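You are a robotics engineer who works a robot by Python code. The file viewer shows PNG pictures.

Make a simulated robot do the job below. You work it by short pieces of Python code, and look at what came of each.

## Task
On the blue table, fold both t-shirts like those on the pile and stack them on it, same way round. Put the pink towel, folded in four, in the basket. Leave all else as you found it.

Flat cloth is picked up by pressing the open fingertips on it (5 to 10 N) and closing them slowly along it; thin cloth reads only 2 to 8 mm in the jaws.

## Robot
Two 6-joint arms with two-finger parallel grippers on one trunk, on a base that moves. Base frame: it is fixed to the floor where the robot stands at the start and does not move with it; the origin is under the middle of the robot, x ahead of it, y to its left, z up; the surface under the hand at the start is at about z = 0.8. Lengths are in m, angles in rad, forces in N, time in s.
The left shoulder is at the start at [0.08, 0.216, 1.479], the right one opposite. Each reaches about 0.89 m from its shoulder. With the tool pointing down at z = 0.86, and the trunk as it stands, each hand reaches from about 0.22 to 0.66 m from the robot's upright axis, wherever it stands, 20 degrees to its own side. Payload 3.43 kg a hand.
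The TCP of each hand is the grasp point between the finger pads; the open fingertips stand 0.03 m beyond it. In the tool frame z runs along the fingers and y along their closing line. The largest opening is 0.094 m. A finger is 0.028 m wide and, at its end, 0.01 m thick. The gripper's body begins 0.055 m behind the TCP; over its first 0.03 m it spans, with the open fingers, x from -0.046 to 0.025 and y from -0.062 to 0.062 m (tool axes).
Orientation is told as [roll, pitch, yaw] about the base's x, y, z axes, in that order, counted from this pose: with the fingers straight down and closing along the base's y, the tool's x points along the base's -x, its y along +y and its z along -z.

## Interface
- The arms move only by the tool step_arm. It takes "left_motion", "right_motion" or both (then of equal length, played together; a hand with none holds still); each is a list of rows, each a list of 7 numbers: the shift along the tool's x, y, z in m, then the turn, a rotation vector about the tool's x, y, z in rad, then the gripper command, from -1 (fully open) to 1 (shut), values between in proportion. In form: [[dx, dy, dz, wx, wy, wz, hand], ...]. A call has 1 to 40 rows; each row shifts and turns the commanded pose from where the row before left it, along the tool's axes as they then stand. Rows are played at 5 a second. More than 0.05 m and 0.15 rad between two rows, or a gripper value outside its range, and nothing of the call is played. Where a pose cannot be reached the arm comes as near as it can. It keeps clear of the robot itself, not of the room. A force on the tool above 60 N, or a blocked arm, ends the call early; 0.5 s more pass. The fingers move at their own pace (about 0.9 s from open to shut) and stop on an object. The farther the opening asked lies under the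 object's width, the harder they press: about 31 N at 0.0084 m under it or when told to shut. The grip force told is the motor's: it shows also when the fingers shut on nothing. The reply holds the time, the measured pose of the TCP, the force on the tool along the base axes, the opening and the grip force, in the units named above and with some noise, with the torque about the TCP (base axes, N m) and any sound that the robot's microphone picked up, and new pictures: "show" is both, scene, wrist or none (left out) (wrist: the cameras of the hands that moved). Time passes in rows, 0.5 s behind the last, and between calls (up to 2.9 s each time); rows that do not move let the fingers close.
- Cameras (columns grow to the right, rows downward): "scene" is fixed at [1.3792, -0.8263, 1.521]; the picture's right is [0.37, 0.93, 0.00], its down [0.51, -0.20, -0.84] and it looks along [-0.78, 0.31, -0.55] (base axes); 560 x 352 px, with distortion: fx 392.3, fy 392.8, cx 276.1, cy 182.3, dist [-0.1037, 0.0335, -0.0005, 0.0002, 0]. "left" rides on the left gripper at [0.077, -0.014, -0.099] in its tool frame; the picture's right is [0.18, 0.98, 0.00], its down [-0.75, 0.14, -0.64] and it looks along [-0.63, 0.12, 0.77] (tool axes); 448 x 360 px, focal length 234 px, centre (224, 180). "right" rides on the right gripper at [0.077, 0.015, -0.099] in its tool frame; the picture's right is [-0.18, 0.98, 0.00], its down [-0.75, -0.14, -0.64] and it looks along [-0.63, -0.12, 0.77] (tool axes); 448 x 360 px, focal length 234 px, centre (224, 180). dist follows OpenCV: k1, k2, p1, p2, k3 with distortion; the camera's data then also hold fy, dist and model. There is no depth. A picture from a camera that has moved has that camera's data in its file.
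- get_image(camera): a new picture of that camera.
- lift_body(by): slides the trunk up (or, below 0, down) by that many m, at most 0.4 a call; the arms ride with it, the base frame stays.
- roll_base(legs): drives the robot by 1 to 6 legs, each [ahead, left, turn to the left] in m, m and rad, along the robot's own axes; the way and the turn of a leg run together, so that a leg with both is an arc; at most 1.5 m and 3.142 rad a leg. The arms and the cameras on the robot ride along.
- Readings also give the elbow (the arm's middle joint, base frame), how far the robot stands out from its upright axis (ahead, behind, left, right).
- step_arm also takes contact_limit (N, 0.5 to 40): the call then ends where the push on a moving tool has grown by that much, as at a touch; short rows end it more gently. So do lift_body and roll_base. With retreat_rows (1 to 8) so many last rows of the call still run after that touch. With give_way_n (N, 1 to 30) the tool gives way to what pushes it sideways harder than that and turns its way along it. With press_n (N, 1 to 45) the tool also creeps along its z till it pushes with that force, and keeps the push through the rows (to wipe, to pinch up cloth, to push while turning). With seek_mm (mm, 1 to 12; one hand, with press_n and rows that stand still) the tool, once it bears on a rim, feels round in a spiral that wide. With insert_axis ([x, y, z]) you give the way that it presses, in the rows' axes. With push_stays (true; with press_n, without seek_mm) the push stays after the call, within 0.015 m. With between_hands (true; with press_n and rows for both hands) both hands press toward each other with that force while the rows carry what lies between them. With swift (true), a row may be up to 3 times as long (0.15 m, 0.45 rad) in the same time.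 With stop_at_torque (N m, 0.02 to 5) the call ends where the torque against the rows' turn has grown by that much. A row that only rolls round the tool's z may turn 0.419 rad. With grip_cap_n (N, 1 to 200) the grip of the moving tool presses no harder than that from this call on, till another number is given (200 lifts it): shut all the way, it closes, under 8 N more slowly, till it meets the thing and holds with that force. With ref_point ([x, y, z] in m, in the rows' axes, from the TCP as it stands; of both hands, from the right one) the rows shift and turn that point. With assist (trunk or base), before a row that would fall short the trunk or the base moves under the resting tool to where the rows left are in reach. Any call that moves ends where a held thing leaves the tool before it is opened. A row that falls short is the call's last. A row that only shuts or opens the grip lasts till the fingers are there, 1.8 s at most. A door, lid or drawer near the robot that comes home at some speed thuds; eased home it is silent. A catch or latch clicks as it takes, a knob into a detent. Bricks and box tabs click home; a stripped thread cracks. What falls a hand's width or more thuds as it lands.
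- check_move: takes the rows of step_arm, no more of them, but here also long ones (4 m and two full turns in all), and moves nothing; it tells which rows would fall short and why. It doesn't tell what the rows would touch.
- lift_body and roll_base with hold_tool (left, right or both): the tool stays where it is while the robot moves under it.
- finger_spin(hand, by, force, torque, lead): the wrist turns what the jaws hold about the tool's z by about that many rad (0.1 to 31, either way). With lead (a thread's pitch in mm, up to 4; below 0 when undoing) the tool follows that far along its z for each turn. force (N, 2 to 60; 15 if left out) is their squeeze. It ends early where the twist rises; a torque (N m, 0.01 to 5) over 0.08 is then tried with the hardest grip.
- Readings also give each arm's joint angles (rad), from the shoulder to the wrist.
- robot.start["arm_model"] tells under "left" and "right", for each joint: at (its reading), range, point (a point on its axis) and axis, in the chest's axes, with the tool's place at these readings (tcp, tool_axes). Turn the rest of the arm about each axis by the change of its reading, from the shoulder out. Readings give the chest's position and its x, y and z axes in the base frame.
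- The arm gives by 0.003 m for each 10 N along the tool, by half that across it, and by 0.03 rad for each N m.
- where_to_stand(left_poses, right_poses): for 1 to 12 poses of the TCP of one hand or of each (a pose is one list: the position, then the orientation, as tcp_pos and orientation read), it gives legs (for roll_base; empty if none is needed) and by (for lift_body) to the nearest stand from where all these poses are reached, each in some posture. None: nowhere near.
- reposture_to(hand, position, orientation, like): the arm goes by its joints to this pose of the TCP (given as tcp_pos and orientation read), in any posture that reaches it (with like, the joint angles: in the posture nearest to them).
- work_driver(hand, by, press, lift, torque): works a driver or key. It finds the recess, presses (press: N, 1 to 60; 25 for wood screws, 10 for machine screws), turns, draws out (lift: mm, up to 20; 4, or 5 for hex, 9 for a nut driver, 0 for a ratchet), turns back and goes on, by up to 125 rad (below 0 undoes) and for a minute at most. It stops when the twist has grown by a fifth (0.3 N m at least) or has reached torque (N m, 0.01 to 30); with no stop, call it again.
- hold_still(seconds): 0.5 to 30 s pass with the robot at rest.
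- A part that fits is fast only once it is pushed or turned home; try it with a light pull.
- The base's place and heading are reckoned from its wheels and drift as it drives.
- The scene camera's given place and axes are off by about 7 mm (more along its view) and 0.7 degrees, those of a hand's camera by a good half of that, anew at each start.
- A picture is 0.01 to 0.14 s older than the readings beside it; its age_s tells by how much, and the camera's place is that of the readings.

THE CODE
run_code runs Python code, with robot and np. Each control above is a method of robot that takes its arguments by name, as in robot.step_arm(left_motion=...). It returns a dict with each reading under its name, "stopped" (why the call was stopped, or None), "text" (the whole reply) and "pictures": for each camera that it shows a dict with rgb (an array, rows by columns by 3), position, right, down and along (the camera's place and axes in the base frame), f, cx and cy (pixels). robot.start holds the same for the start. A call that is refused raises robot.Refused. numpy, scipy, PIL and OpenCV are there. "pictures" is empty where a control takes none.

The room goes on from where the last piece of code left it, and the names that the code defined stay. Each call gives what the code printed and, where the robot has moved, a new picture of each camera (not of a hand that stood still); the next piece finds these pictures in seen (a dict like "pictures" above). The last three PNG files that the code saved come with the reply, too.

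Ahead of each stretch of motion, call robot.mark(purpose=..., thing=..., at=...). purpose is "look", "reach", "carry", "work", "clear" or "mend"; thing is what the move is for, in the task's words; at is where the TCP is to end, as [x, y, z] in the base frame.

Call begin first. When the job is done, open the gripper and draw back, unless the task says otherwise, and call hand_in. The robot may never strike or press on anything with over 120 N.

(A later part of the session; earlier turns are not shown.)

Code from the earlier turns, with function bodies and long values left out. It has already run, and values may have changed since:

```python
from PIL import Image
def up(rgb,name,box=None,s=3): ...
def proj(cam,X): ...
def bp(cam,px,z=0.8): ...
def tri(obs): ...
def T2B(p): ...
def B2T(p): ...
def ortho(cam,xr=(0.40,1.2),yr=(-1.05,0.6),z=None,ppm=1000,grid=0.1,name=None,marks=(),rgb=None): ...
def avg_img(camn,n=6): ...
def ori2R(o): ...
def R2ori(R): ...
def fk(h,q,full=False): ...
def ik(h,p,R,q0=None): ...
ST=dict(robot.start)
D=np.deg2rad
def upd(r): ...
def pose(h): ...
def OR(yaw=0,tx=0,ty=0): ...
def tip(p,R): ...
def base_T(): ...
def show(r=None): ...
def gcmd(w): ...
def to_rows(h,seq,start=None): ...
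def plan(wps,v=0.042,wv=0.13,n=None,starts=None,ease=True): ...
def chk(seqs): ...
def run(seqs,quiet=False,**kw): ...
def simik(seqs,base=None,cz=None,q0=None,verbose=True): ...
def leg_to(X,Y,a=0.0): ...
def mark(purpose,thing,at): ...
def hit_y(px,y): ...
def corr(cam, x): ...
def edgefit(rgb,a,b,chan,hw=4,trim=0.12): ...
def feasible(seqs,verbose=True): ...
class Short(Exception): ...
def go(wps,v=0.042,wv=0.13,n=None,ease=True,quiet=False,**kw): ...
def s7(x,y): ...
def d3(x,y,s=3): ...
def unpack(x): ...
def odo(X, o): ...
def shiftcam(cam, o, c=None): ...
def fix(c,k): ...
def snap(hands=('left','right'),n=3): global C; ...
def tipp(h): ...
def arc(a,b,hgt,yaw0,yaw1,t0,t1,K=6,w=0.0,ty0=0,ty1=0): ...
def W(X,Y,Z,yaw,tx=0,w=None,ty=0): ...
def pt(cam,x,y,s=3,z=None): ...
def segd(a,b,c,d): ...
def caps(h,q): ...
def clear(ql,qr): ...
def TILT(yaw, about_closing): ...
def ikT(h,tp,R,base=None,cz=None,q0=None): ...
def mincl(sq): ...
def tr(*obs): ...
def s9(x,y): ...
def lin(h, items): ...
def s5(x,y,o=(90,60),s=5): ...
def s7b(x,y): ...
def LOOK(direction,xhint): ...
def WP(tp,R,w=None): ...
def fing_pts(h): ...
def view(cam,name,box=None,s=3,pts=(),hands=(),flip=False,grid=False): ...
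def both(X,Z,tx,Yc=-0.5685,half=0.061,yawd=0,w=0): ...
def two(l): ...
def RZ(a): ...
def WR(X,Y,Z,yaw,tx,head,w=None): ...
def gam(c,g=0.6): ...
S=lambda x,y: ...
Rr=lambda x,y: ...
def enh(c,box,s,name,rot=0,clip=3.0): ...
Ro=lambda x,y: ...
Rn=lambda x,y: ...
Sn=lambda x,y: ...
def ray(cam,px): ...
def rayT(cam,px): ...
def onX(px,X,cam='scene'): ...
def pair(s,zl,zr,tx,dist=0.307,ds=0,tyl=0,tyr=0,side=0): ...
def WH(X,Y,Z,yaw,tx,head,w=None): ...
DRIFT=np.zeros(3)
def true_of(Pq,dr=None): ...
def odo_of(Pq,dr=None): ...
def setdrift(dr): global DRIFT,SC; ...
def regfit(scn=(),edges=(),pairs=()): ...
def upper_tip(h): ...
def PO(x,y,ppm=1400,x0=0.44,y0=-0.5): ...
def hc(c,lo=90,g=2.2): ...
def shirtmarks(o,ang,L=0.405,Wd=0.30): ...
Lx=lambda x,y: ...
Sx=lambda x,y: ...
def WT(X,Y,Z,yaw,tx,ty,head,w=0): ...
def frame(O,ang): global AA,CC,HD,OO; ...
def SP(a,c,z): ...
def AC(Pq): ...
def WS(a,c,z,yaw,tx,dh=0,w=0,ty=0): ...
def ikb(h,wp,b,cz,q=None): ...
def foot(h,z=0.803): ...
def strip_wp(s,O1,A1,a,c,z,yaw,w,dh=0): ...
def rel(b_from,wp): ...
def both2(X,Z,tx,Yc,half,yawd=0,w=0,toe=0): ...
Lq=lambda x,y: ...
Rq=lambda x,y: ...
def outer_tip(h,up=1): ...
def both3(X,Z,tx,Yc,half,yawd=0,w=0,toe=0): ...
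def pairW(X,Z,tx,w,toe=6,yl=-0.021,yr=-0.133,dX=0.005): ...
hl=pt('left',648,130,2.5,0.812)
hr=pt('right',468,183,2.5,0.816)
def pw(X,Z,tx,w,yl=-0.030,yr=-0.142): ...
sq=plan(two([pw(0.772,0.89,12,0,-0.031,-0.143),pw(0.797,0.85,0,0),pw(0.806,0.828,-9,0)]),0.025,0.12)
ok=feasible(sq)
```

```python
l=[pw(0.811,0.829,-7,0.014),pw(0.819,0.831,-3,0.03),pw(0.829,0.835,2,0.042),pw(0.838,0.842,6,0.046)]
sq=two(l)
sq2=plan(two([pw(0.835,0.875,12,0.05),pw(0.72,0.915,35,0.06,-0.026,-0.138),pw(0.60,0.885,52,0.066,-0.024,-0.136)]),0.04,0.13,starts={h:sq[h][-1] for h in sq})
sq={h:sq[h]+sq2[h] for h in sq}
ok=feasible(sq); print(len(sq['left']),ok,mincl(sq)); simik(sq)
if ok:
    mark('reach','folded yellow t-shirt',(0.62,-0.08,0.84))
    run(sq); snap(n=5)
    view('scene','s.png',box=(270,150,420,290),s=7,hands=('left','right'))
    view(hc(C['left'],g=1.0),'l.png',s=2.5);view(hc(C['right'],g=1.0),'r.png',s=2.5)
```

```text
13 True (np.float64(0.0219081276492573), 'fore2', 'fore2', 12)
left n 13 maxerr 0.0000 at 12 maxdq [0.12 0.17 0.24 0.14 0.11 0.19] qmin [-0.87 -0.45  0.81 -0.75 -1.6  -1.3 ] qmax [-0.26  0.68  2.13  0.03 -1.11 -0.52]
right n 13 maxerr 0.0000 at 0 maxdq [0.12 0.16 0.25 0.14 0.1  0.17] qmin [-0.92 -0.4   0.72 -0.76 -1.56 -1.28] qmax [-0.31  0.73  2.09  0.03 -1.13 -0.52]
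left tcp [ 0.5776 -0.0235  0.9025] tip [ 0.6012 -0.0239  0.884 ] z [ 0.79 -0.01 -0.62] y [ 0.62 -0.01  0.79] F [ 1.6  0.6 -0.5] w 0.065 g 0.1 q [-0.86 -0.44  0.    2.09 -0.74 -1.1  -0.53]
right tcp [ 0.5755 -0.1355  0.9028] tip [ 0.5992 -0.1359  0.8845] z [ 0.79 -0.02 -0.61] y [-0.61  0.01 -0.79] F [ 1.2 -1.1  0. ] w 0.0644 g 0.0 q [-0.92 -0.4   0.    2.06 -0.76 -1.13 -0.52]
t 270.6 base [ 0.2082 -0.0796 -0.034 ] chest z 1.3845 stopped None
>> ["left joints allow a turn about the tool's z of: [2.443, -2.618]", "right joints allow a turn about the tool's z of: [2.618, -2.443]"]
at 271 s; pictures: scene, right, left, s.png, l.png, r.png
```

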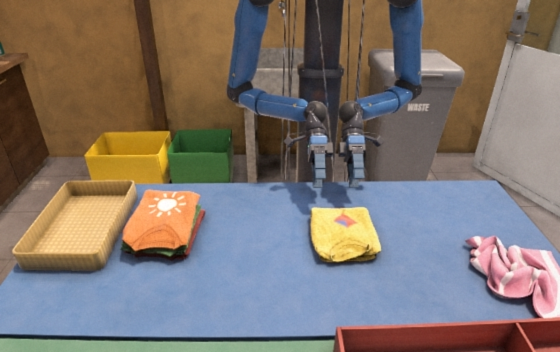

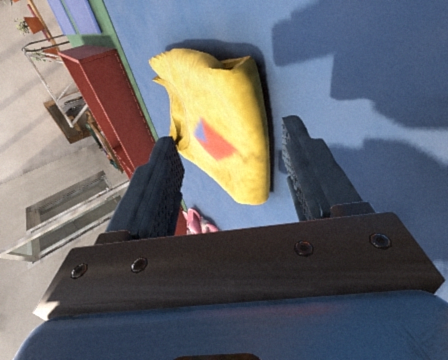

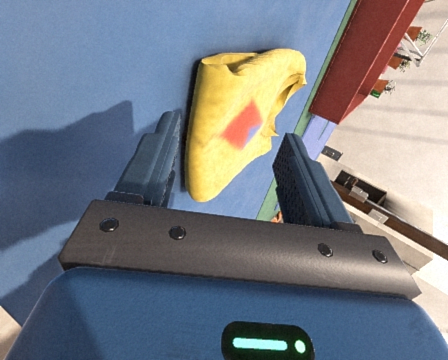

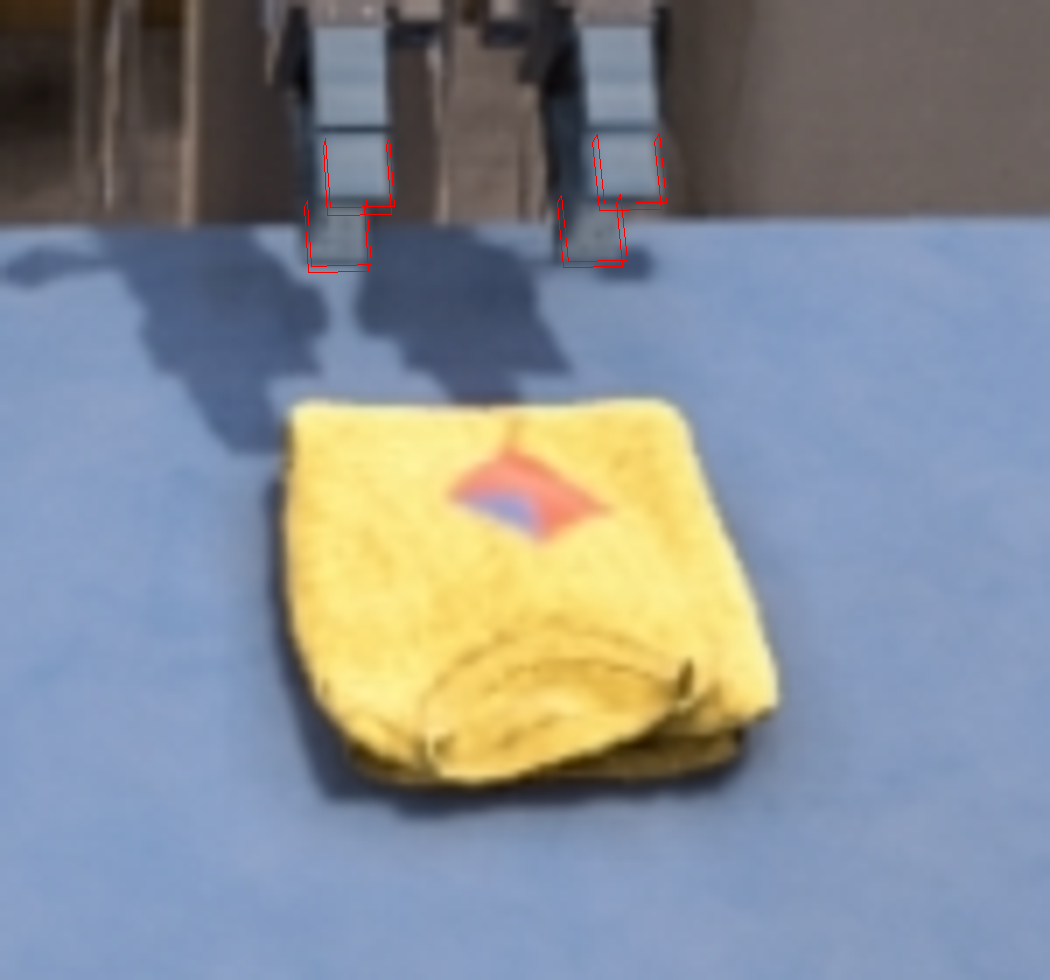

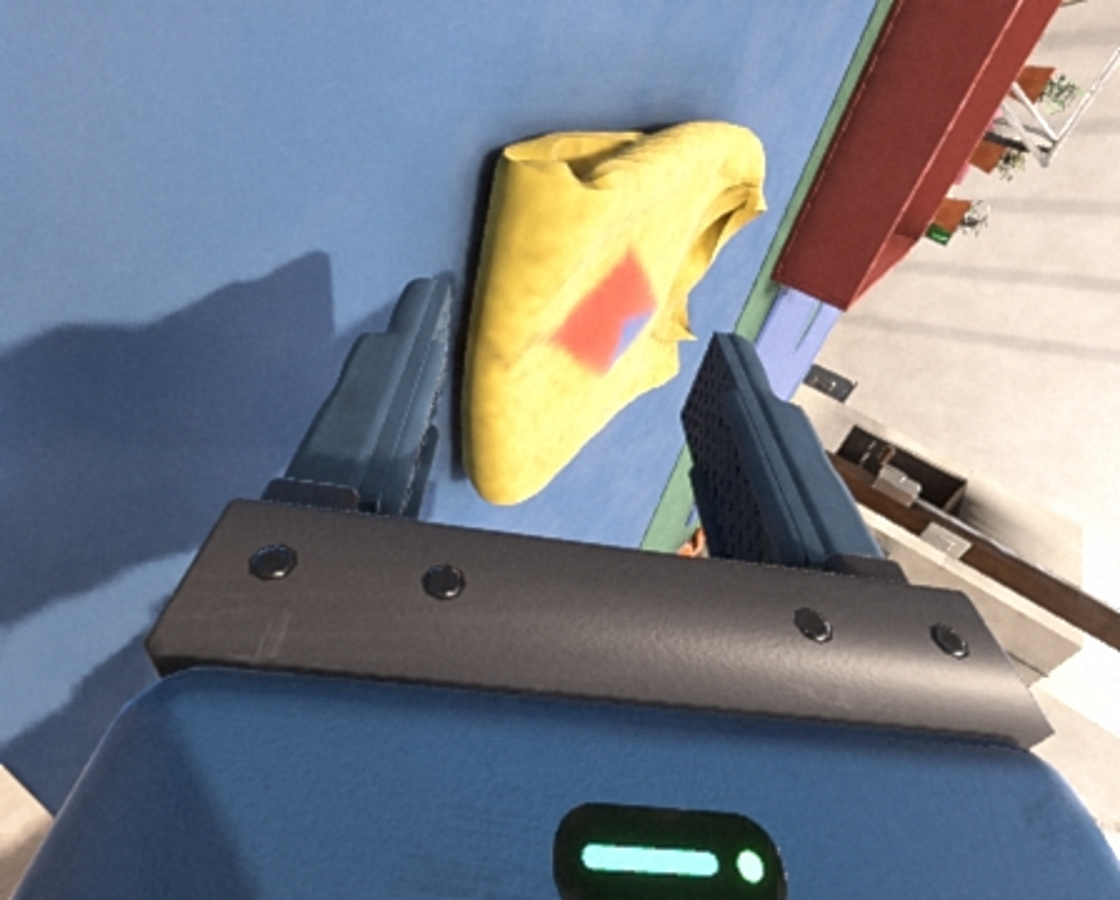

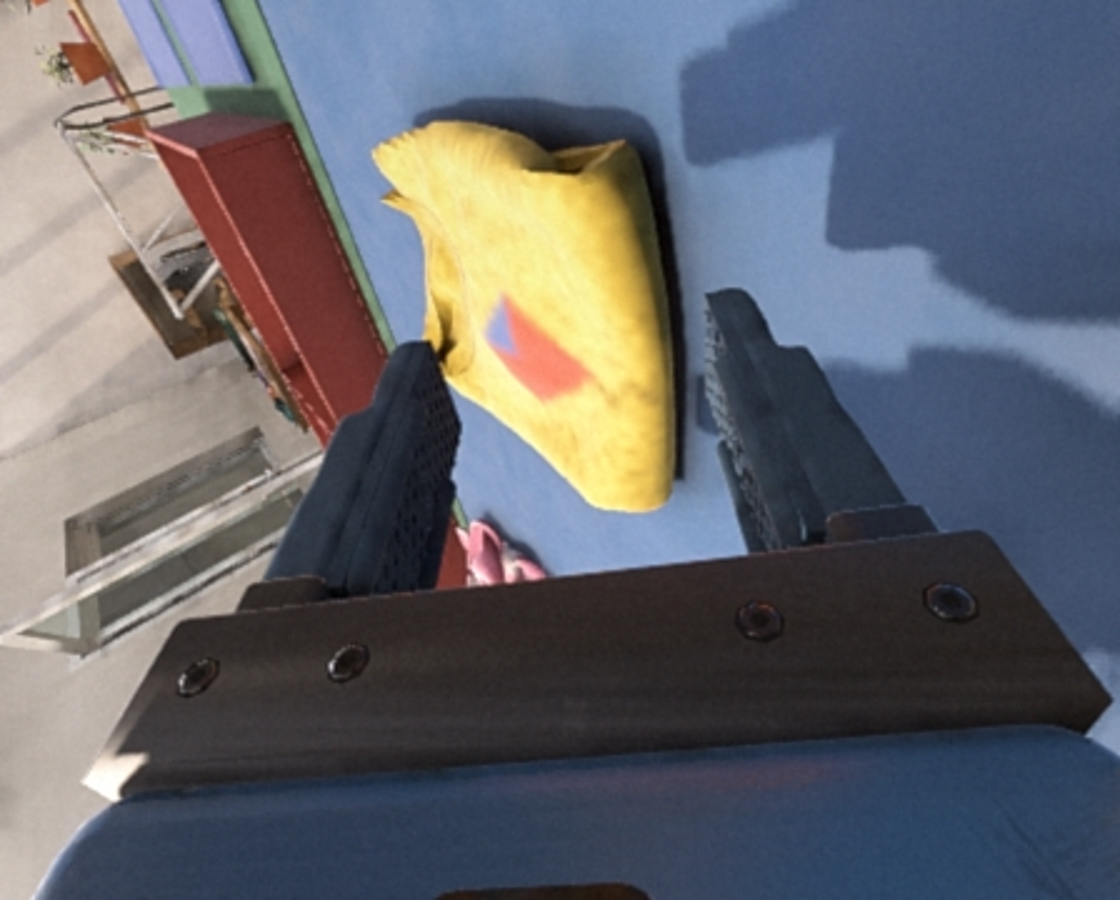

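```python
print('Lend',tr(Lq(506,153),Rq(668,495)),'Rend',tr(Lq(472,480),Rq(627,142)))
print('kite',tr(Lq(552,340),Rq(592,377)),tr(Lq(605,375),Rq(503,295)),tr(Lq(635,250),Rq(545,400)))
print('necktips',tr(Lq(695,338),Rq(383,200)))
for z in(0.808,0.815): print(z,[pt('left',*p,2.5,z).round(3) for p in [(503,160),(485,250),(470,350),(468,450)]],[pt('right',*p,2.5,z).round(3) for p in [(630,145),(655,230),(670,330),(674,450)]])
ortho(hc(C['scene'],g=1.5),name='o.png',xr=(0.56,0.92),yr=(-0.75,0.08),ppm=1500,grid=0.05,z=0.835)
print(DRIFT, odo_of([0.73,-0.574,0.83]))
```

```text
Lend (array([ 0.654 , -0.0024,  0.8108]), array([0.0006, 0.0006])) Rend (array([ 0.6592, -0.165 ,  0.8085]), array([0.001, 0.001]))
kite (array([ 0.6758, -0.0743,  0.8293]), array([0.0013, 0.0013])) (array([ 0.7201, -0.1065,  0.8379]), array([0.0002, 0.0002])) (array([ 0.7227, -0.0424,  0.8313]), array([0.0026, 0.0026]))
necktips (array([ 0.8505, -0.1324,  0.8325]), array([0.0003, 0.0003]))
0.808 [array([ 0.657, -0.006,  0.808]), array([ 0.653, -0.038,  0.808]), array([ 0.65 , -0.081,  0.808]), array([ 0.656, -0.142,  0.808])] [array([ 0.657, -0.164,  0.808]), array([ 0.648, -0.136,  0.808]), array([ 0.645, -0.097,  0.808]), array([ 0.649, -0.033,  0.808])]
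0.815 [array([ 0.649, -0.003,  0.815]), array([ 0.645, -0.033,  0.815]), array([ 0.642, -0.075,  0.815]), array([ 0.647, -0.133,  0.815])] [array([ 0.649, -0.166,  0.815]), array([ 0.641, -0.14 ,  0.815]), array([ 0.637, -0.103,  0.815]), array([ 0.641, -0.042,  0.815])]
[0.00787535 0.01167162 0.0366949 ] [ 0.7050662  -0.58396862  0.83      ]
at 271 s; pictures: o.png
```

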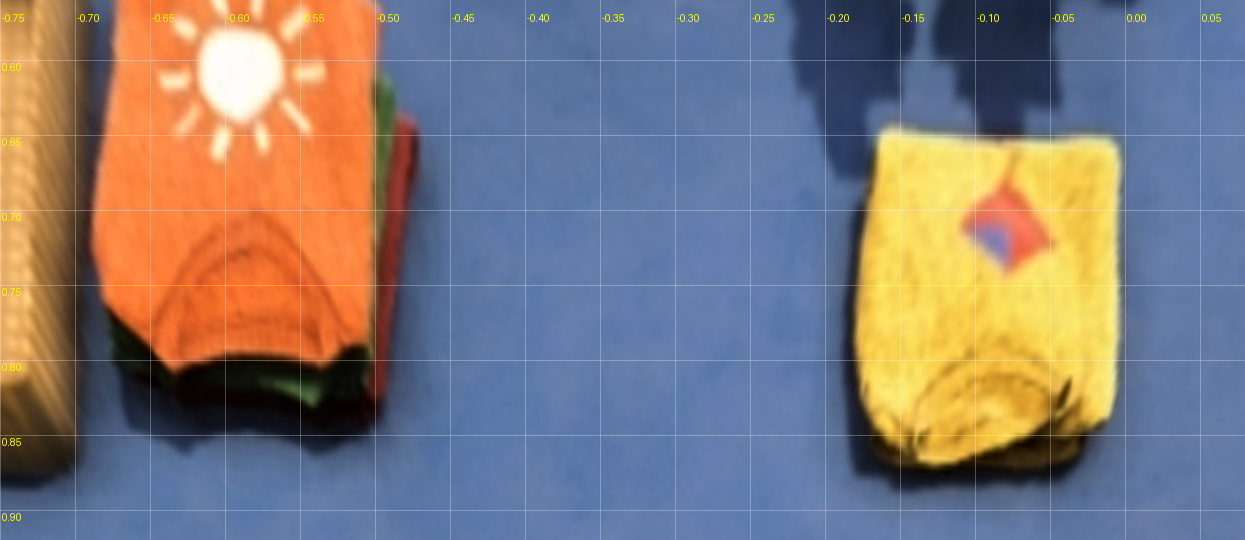

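```python
def pg(Xl,w,tx=57,zl=0.802,yl=-0.025,yr=-0.144):
    """by the lower finger: X of its inner tip edge, z of its lowest edge"""
    c,s=np.cos(D(tx)),np.sin(D(tx)); X=Xl+w/2*c; Z=zl+(w/2+0.01)*s
    return (WP([X+0.001,yl,Z],RZ(-1)@OR(-90,tx),w),WP([X-0.001,yr,Z],RZ(-1)@OR(90,tx),w))
sq=plan(two([pg(0.615,0.064,56,0.812),pg(0.638,0.062,57,0.8025),pg(0.664,0.062,57,0.8025)]),0.018,0.12)
ok=feasible(sq); print(len(sq['left']),ok,mincl(sq)); simik(sq)
if ok:
    run(sq); snap(n=3)
    view('scene','s.png',box=(270,150,420,290),s=7,hands=('left','right'))
    view(hc(C['left'],g=1.0),'l.png',s=2.5);view(hc(C['right'],g=1.0),'r.png',s=2.5)
```

```text
8 True (np.float64(0.023457206641609454), 'fore2', 'fore2', 0)
left n 8 maxerr 0.0000 at 1 maxdq [0.04 0.03 0.06 0.03 0.06 0.04] qmin [-0.86 -0.44  1.78 -0.86 -1.07 -0.53] qmax [-0.65 -0.29  2.06 -0.77 -0.8  -0.43]
right n 8 maxerr 0.0000 at 1 maxdq [0.04 0.03 0.06 0.02 0.07 0.03] qmin [-0.91 -0.4   1.76 -0.86 -1.09 -0.52] qmax [-0.69 -0.26  2.03 -0.78 -0.81 -0.44]
left tcp [ 0.6562 -0.0244  0.8533] tip [ 0.6814 -0.0249  0.837 ] z [ 0.84 -0.02 -0.54] y [ 0.54 -0.01  0.84] F [ 0.1 -0.6  0.1] w 0.062 g 0.0 q [-0.64 -0.29  0.    1.78 -0.81 -0.79 -0.54]
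right tcp [ 0.6532 -0.1435  0.852 ] tip [ 0.6783 -0.144   0.8355] z [ 0.84 -0.02 -0.55] y [-0.55  0.01 -0.84] F [-0.2 -0.6 -0.3] w 0.0614 g 0.0 q [-0.69 -0.26  0.    1.75 -0.81 -0.81 -0.53]
t 273.2 base [ 0.2082 -0.0795 -0.034 ] chest z 1.3845 stopped None
>> ["left joints allow a turn about the tool's z of: [2.443, -3.491]", "right joints allow a turn about the tool's z of: [3.491, -2.443]"]
at 273 s; pictures: scene, right, left, s.png, l.png, r.png
```

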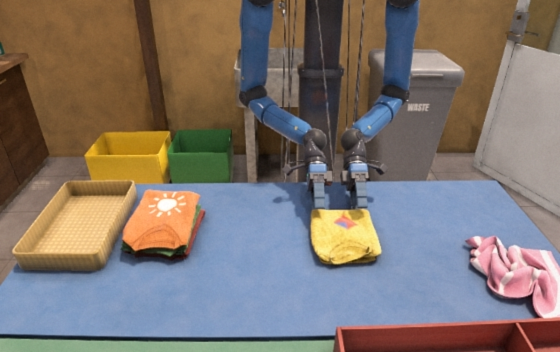

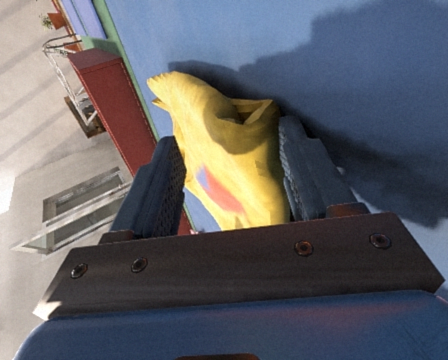

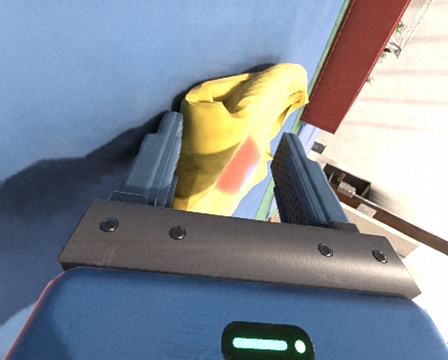

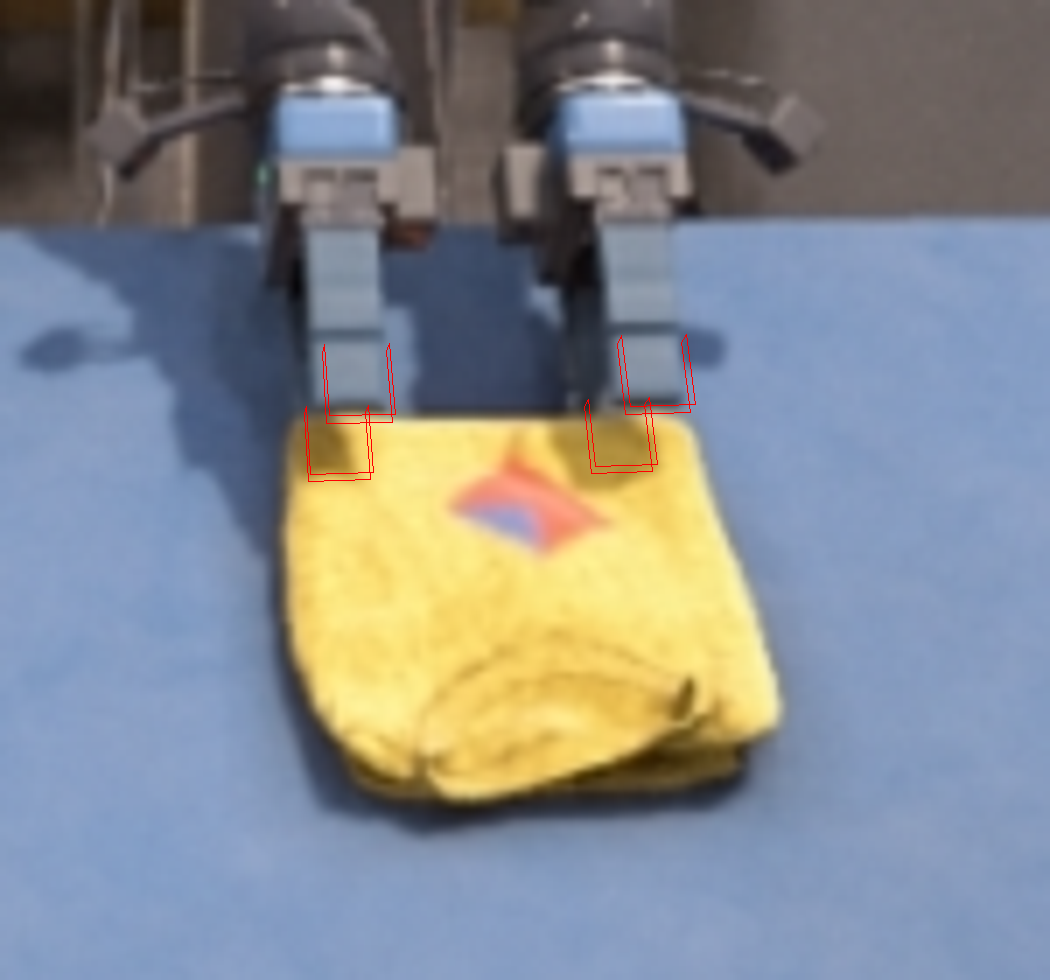

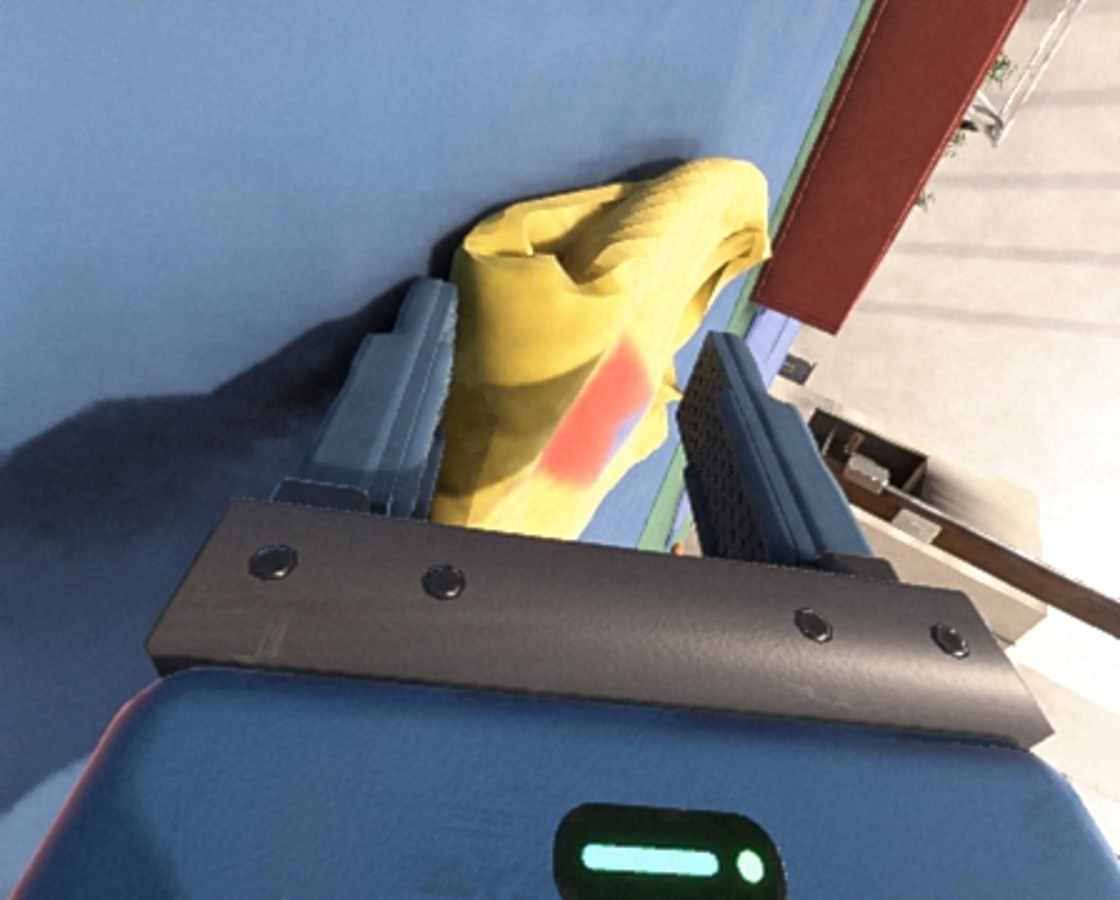

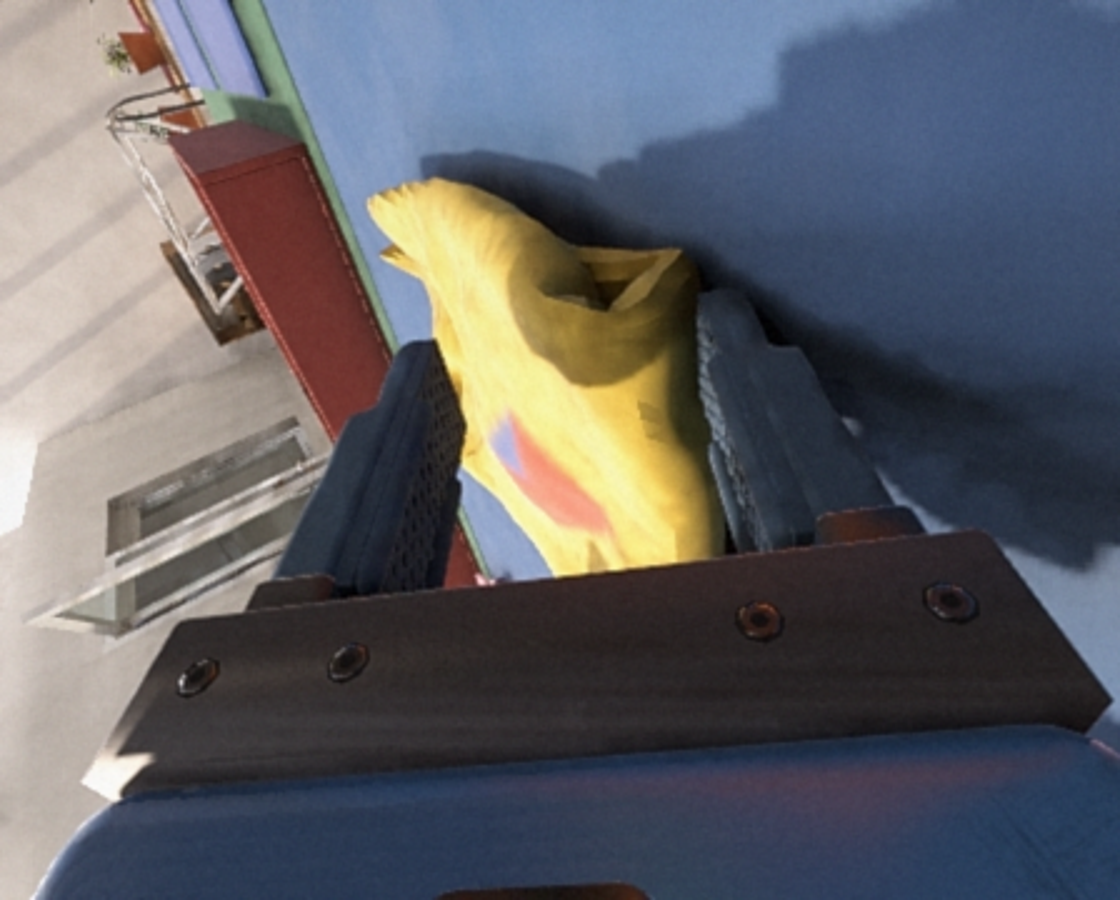

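```python
l=[pg(0.666,0.052,57,0.8025),pg(0.668,0.042,57,0.8025),pg(0.671,0.032,57,0.8025),pg(0.673,0.022,57,0.803),pg(0.674,0.013,57,0.8035)]
e=l[-1]; l+=[((e[0][0],e[0][1],0),(e[1][0],e[1][1],0))]*4
sq=two(l); ok=feasible(sq); print(ok)
if ok:
    run(sq); snap(n=3)
    view(hc(C['left'],g=1.0),'l.png',s=2.5);view(hc(C['right'],g=1.0),'r.png',s=2.5)
```

```text
True
left tcp [ 0.6535 -0.0246  0.8337] tip [ 0.6787 -0.0248  0.8174] z [ 0.84 -0.01 -0.54] y [ 0.54 -0.01  0.84] F [ 0.   1.  -0.5] w 0.0066 g 24.6 q [-0.65 -0.28  0.    1.71 -0.87 -0.76 -0.46]
right tcp [ 0.6516 -0.1433  0.8338] tip [ 0.6768 -0.1437  0.8175] z [ 0.84 -0.01 -0.54] y [-0.54  0.01 -0.84] F [ 1.4 -0.5  0.9] w 0.0079 g 15.5 q [-0.7  -0.25  0.    1.69 -0.86 -0.77 -0.45]
t 280.3 base [ 0.2082 -0.0795 -0.034 ] chest z 1.3845 stopped None
>> ["left joints allow a turn about the tool's z of: [2.443, -3.491]", "right joints allow a turn about the tool's z of: [3.491, -2.443]"]
at 280 s; pictures: scene, right, left, l.png, r.png
```

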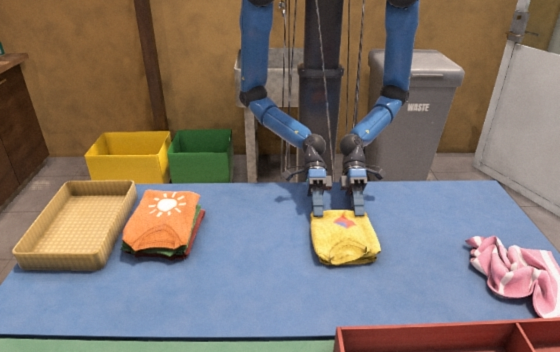

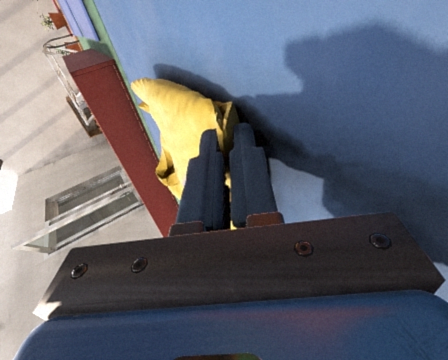

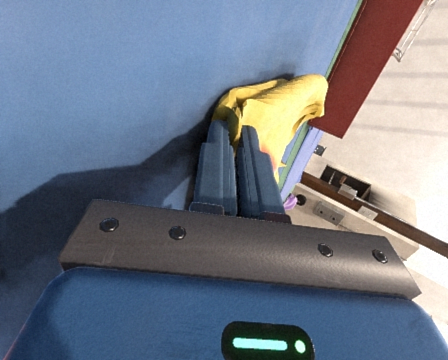

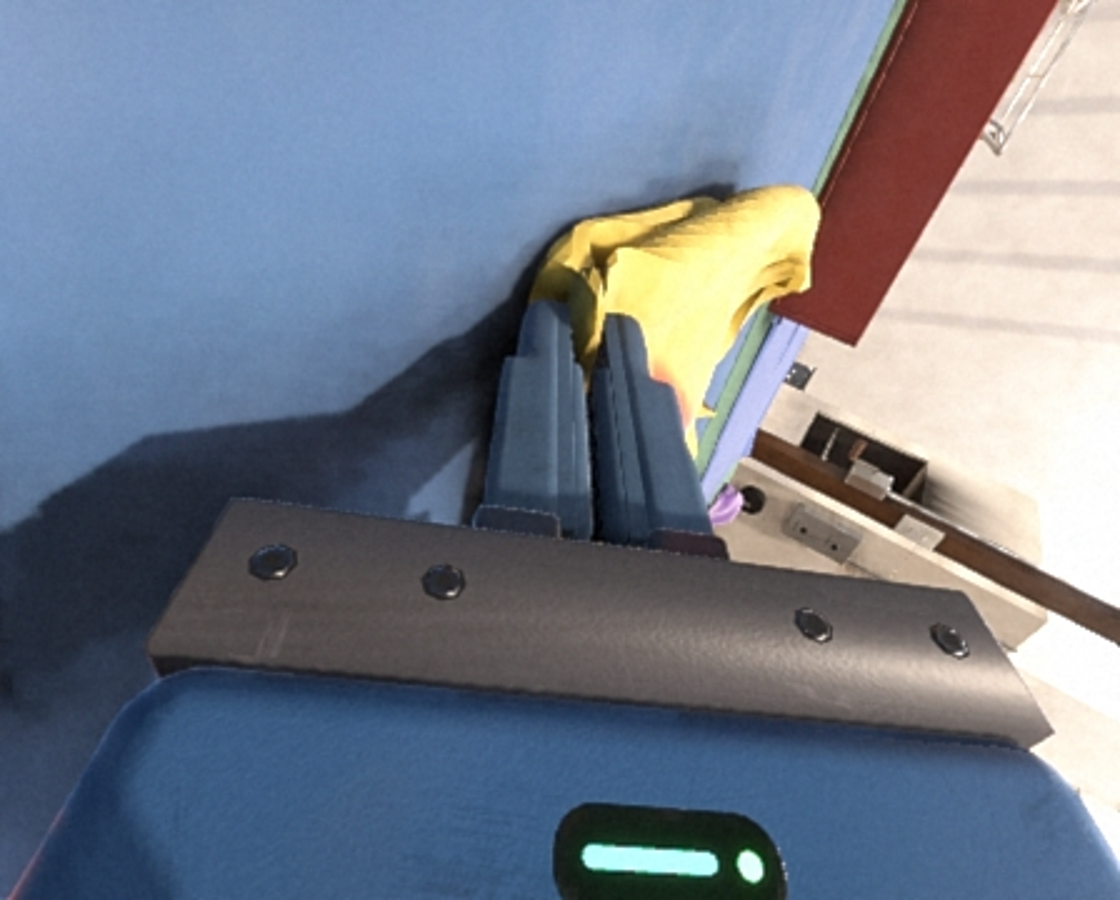

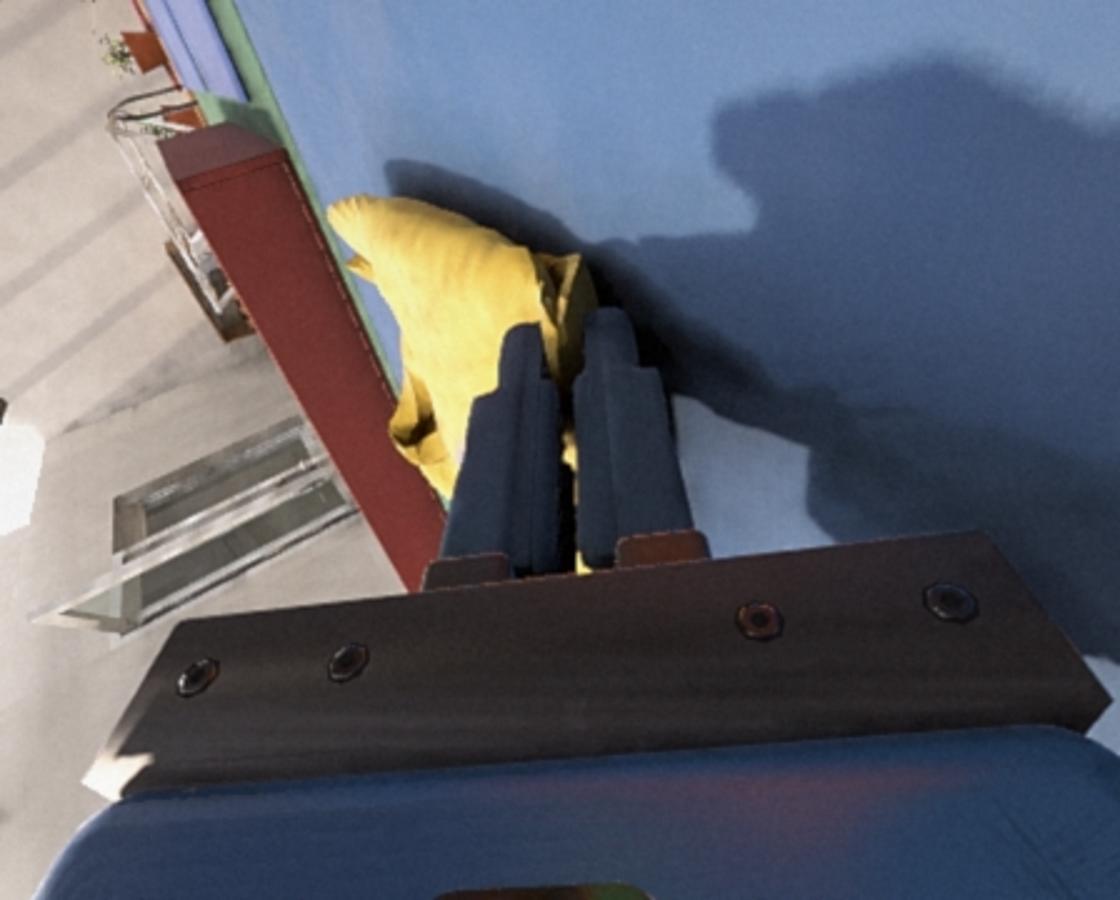

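```python
def ph(X,Z,tx,w=0): return pw(X,Z,tx,w,-0.025-0.03*(X-0.68),-0.144-0.03*(X-0.68))
sq=plan(two([ph(0.685,0.87,54),ph(0.735,0.965,44),ph(0.80,1.05,36),ph(0.83,1.115,36)]),0.035,0.12)
ok=feasible(sq); print(len(sq['left']),ok,mincl(sq)); simik(sq)
if ok:
    mark('carry','folded yellow t-shirt',(0.62,-0.575,0.90))
    run(sq); snap(n=3)
    view('scene','s.png',box=(270,80,430,290),s=5,hands=('left','right'))
    view(hc(C['left'],g=1.0),'l.png',s=2);view(hc(C['right'],g=1.0),'r.png',s=2)
```

```text
12 True (np.float64(0.028073181374102182), 'fore2', 'fore2', 0)
left n 12 maxerr 0.0000 at 9 maxdq [0.04 0.11 0.11 0.12 0.14 0.16] qmin [-0.65 -0.29  1.79 -0.79 -1.86 -1.33] qmax [-0.35  0.48  2.1  -0.22 -0.81 -0.54]
right n 12 maxerr 0.0000 at 9 maxdq [0.04 0.11 0.11 0.12 0.13 0.15] qmin [-0.69 -0.26  1.76 -0.79 -1.85 -1.33] qmax [-0.39  0.5   2.07 -0.22 -0.82 -0.54]
left tcp [ 0.814  -0.0286  1.1393] tip [ 0.8316 -0.0289  1.115 ] z [ 0.59 -0.01 -0.81] y [ 0.81 -0.01  0.59] F [ 1.1 -0.8 -3.3] w 0.0063 g 24.1 q [-0.35  0.49  0.    1.97 -0.22 -1.86 -1.34]
right tcp [ 0.8119 -0.1481  1.1389] tip [ 0.8296 -0.1484  1.1146] z [ 0.59 -0.01 -0.81] y [-0.81  0.01 -0.59] F [-0.  -1.  -2.1] w 0.0076 g 15.7 q [-0.39  0.51  0.    1.94 -0.22 -1.84 -1.33]
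t 283.1 base [ 0.2082 -0.0795 -0.034 ] chest z 1.3844 stopped None
>> ["left joints allow a turn about the tool's z of: [1.571, -4.189]", "right joints allow a turn about the tool's z of: [4.189, -1.571]"]
at 284 s; pictures: scene, right, left, s.png, l.png, r.png
```

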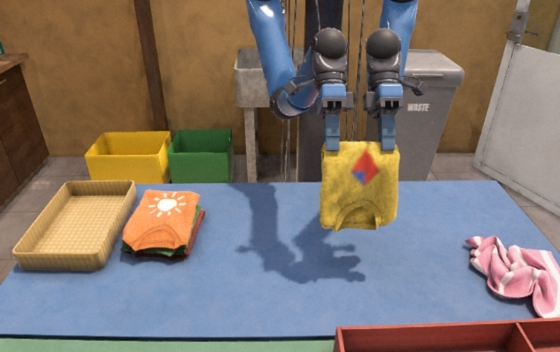

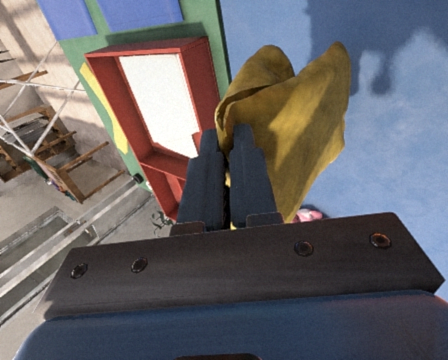

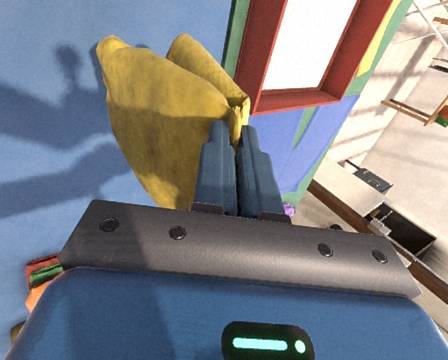

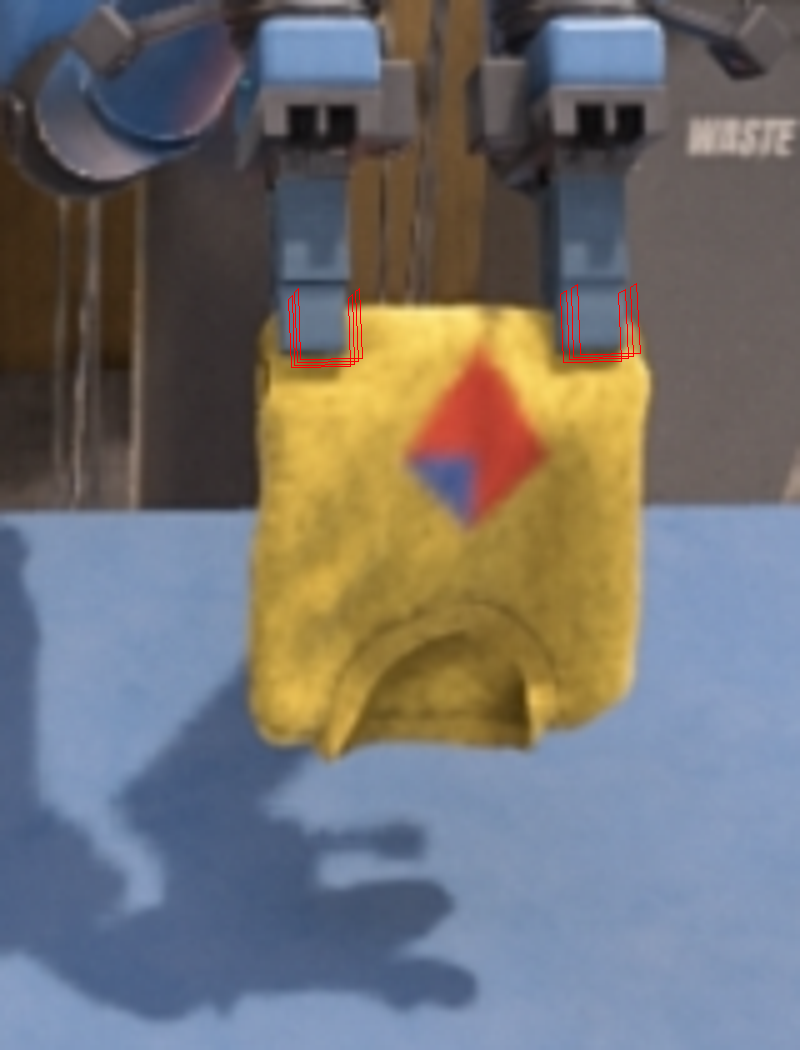

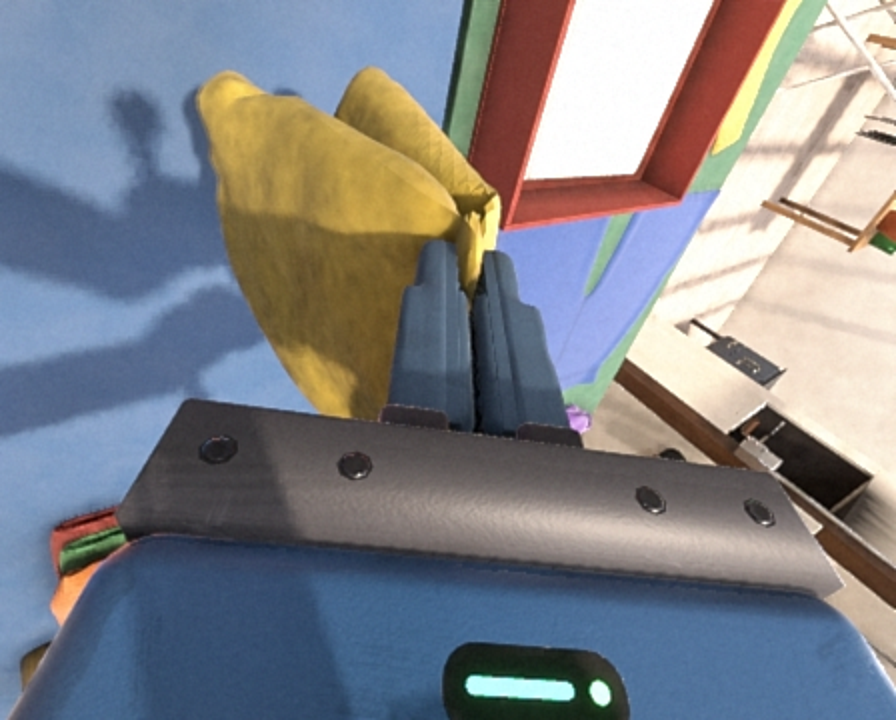

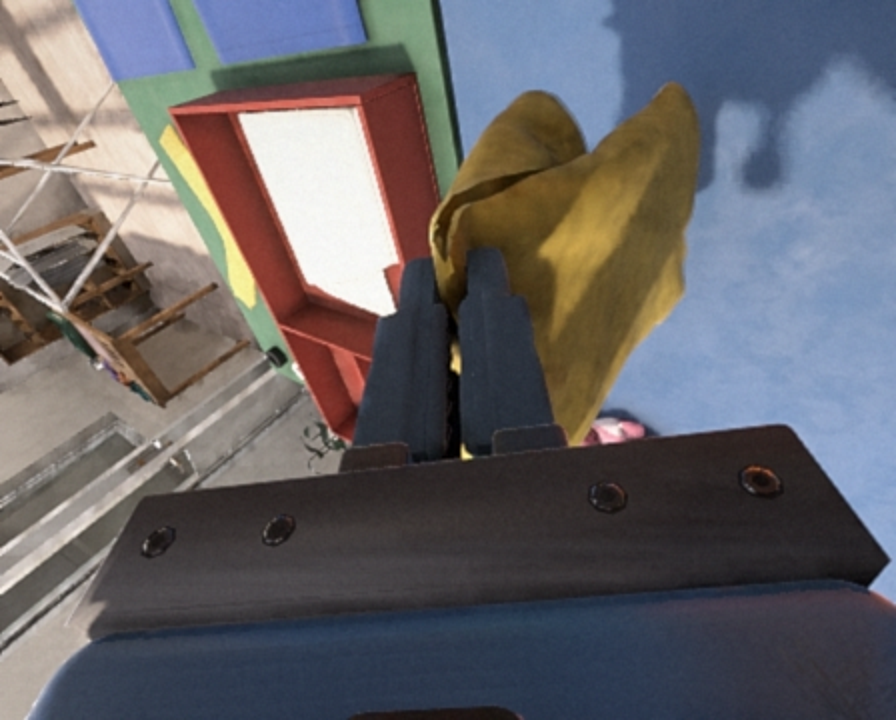

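```python
snap()
view('scene','a.png',s=2.5,hands=('left','right'))
ortho(C['scene'],name='b.png',xr=(0.40,1.15),yr=(-1.0,-0.25),ppm=1300,grid=0.05,z=0.868)
im=np.hstack([C['left']['rgb'],C['right']['rgb']]).astype(np.uint8); Image.fromarray(im).resize((1792,720),Image.BICUBIC).save('c.png')
print(base_T(), tipp('left'),tipp('right'),ST['chest position'],ST['left_joint angles'],ST['right_joint angles'])
```

```text
(np.float64(0.20819860476318922), np.float64(-0.0794722654431175), np.float64(-0.03398085708119075)) [ 0.83159421 -0.02894786  1.11502392] [ 0.82956688 -0.14839011  1.11462387] [0.16, -0.1519, 1.3844] [-0.346, 0.489, 0.0, 1.974, -0.218, -1.857, -1.335] [-0.386, 0.506, 0.0, 1.939, -0.22, -1.843, -1.33]
at 284 s; pictures: a.png, b.png, c.png
```

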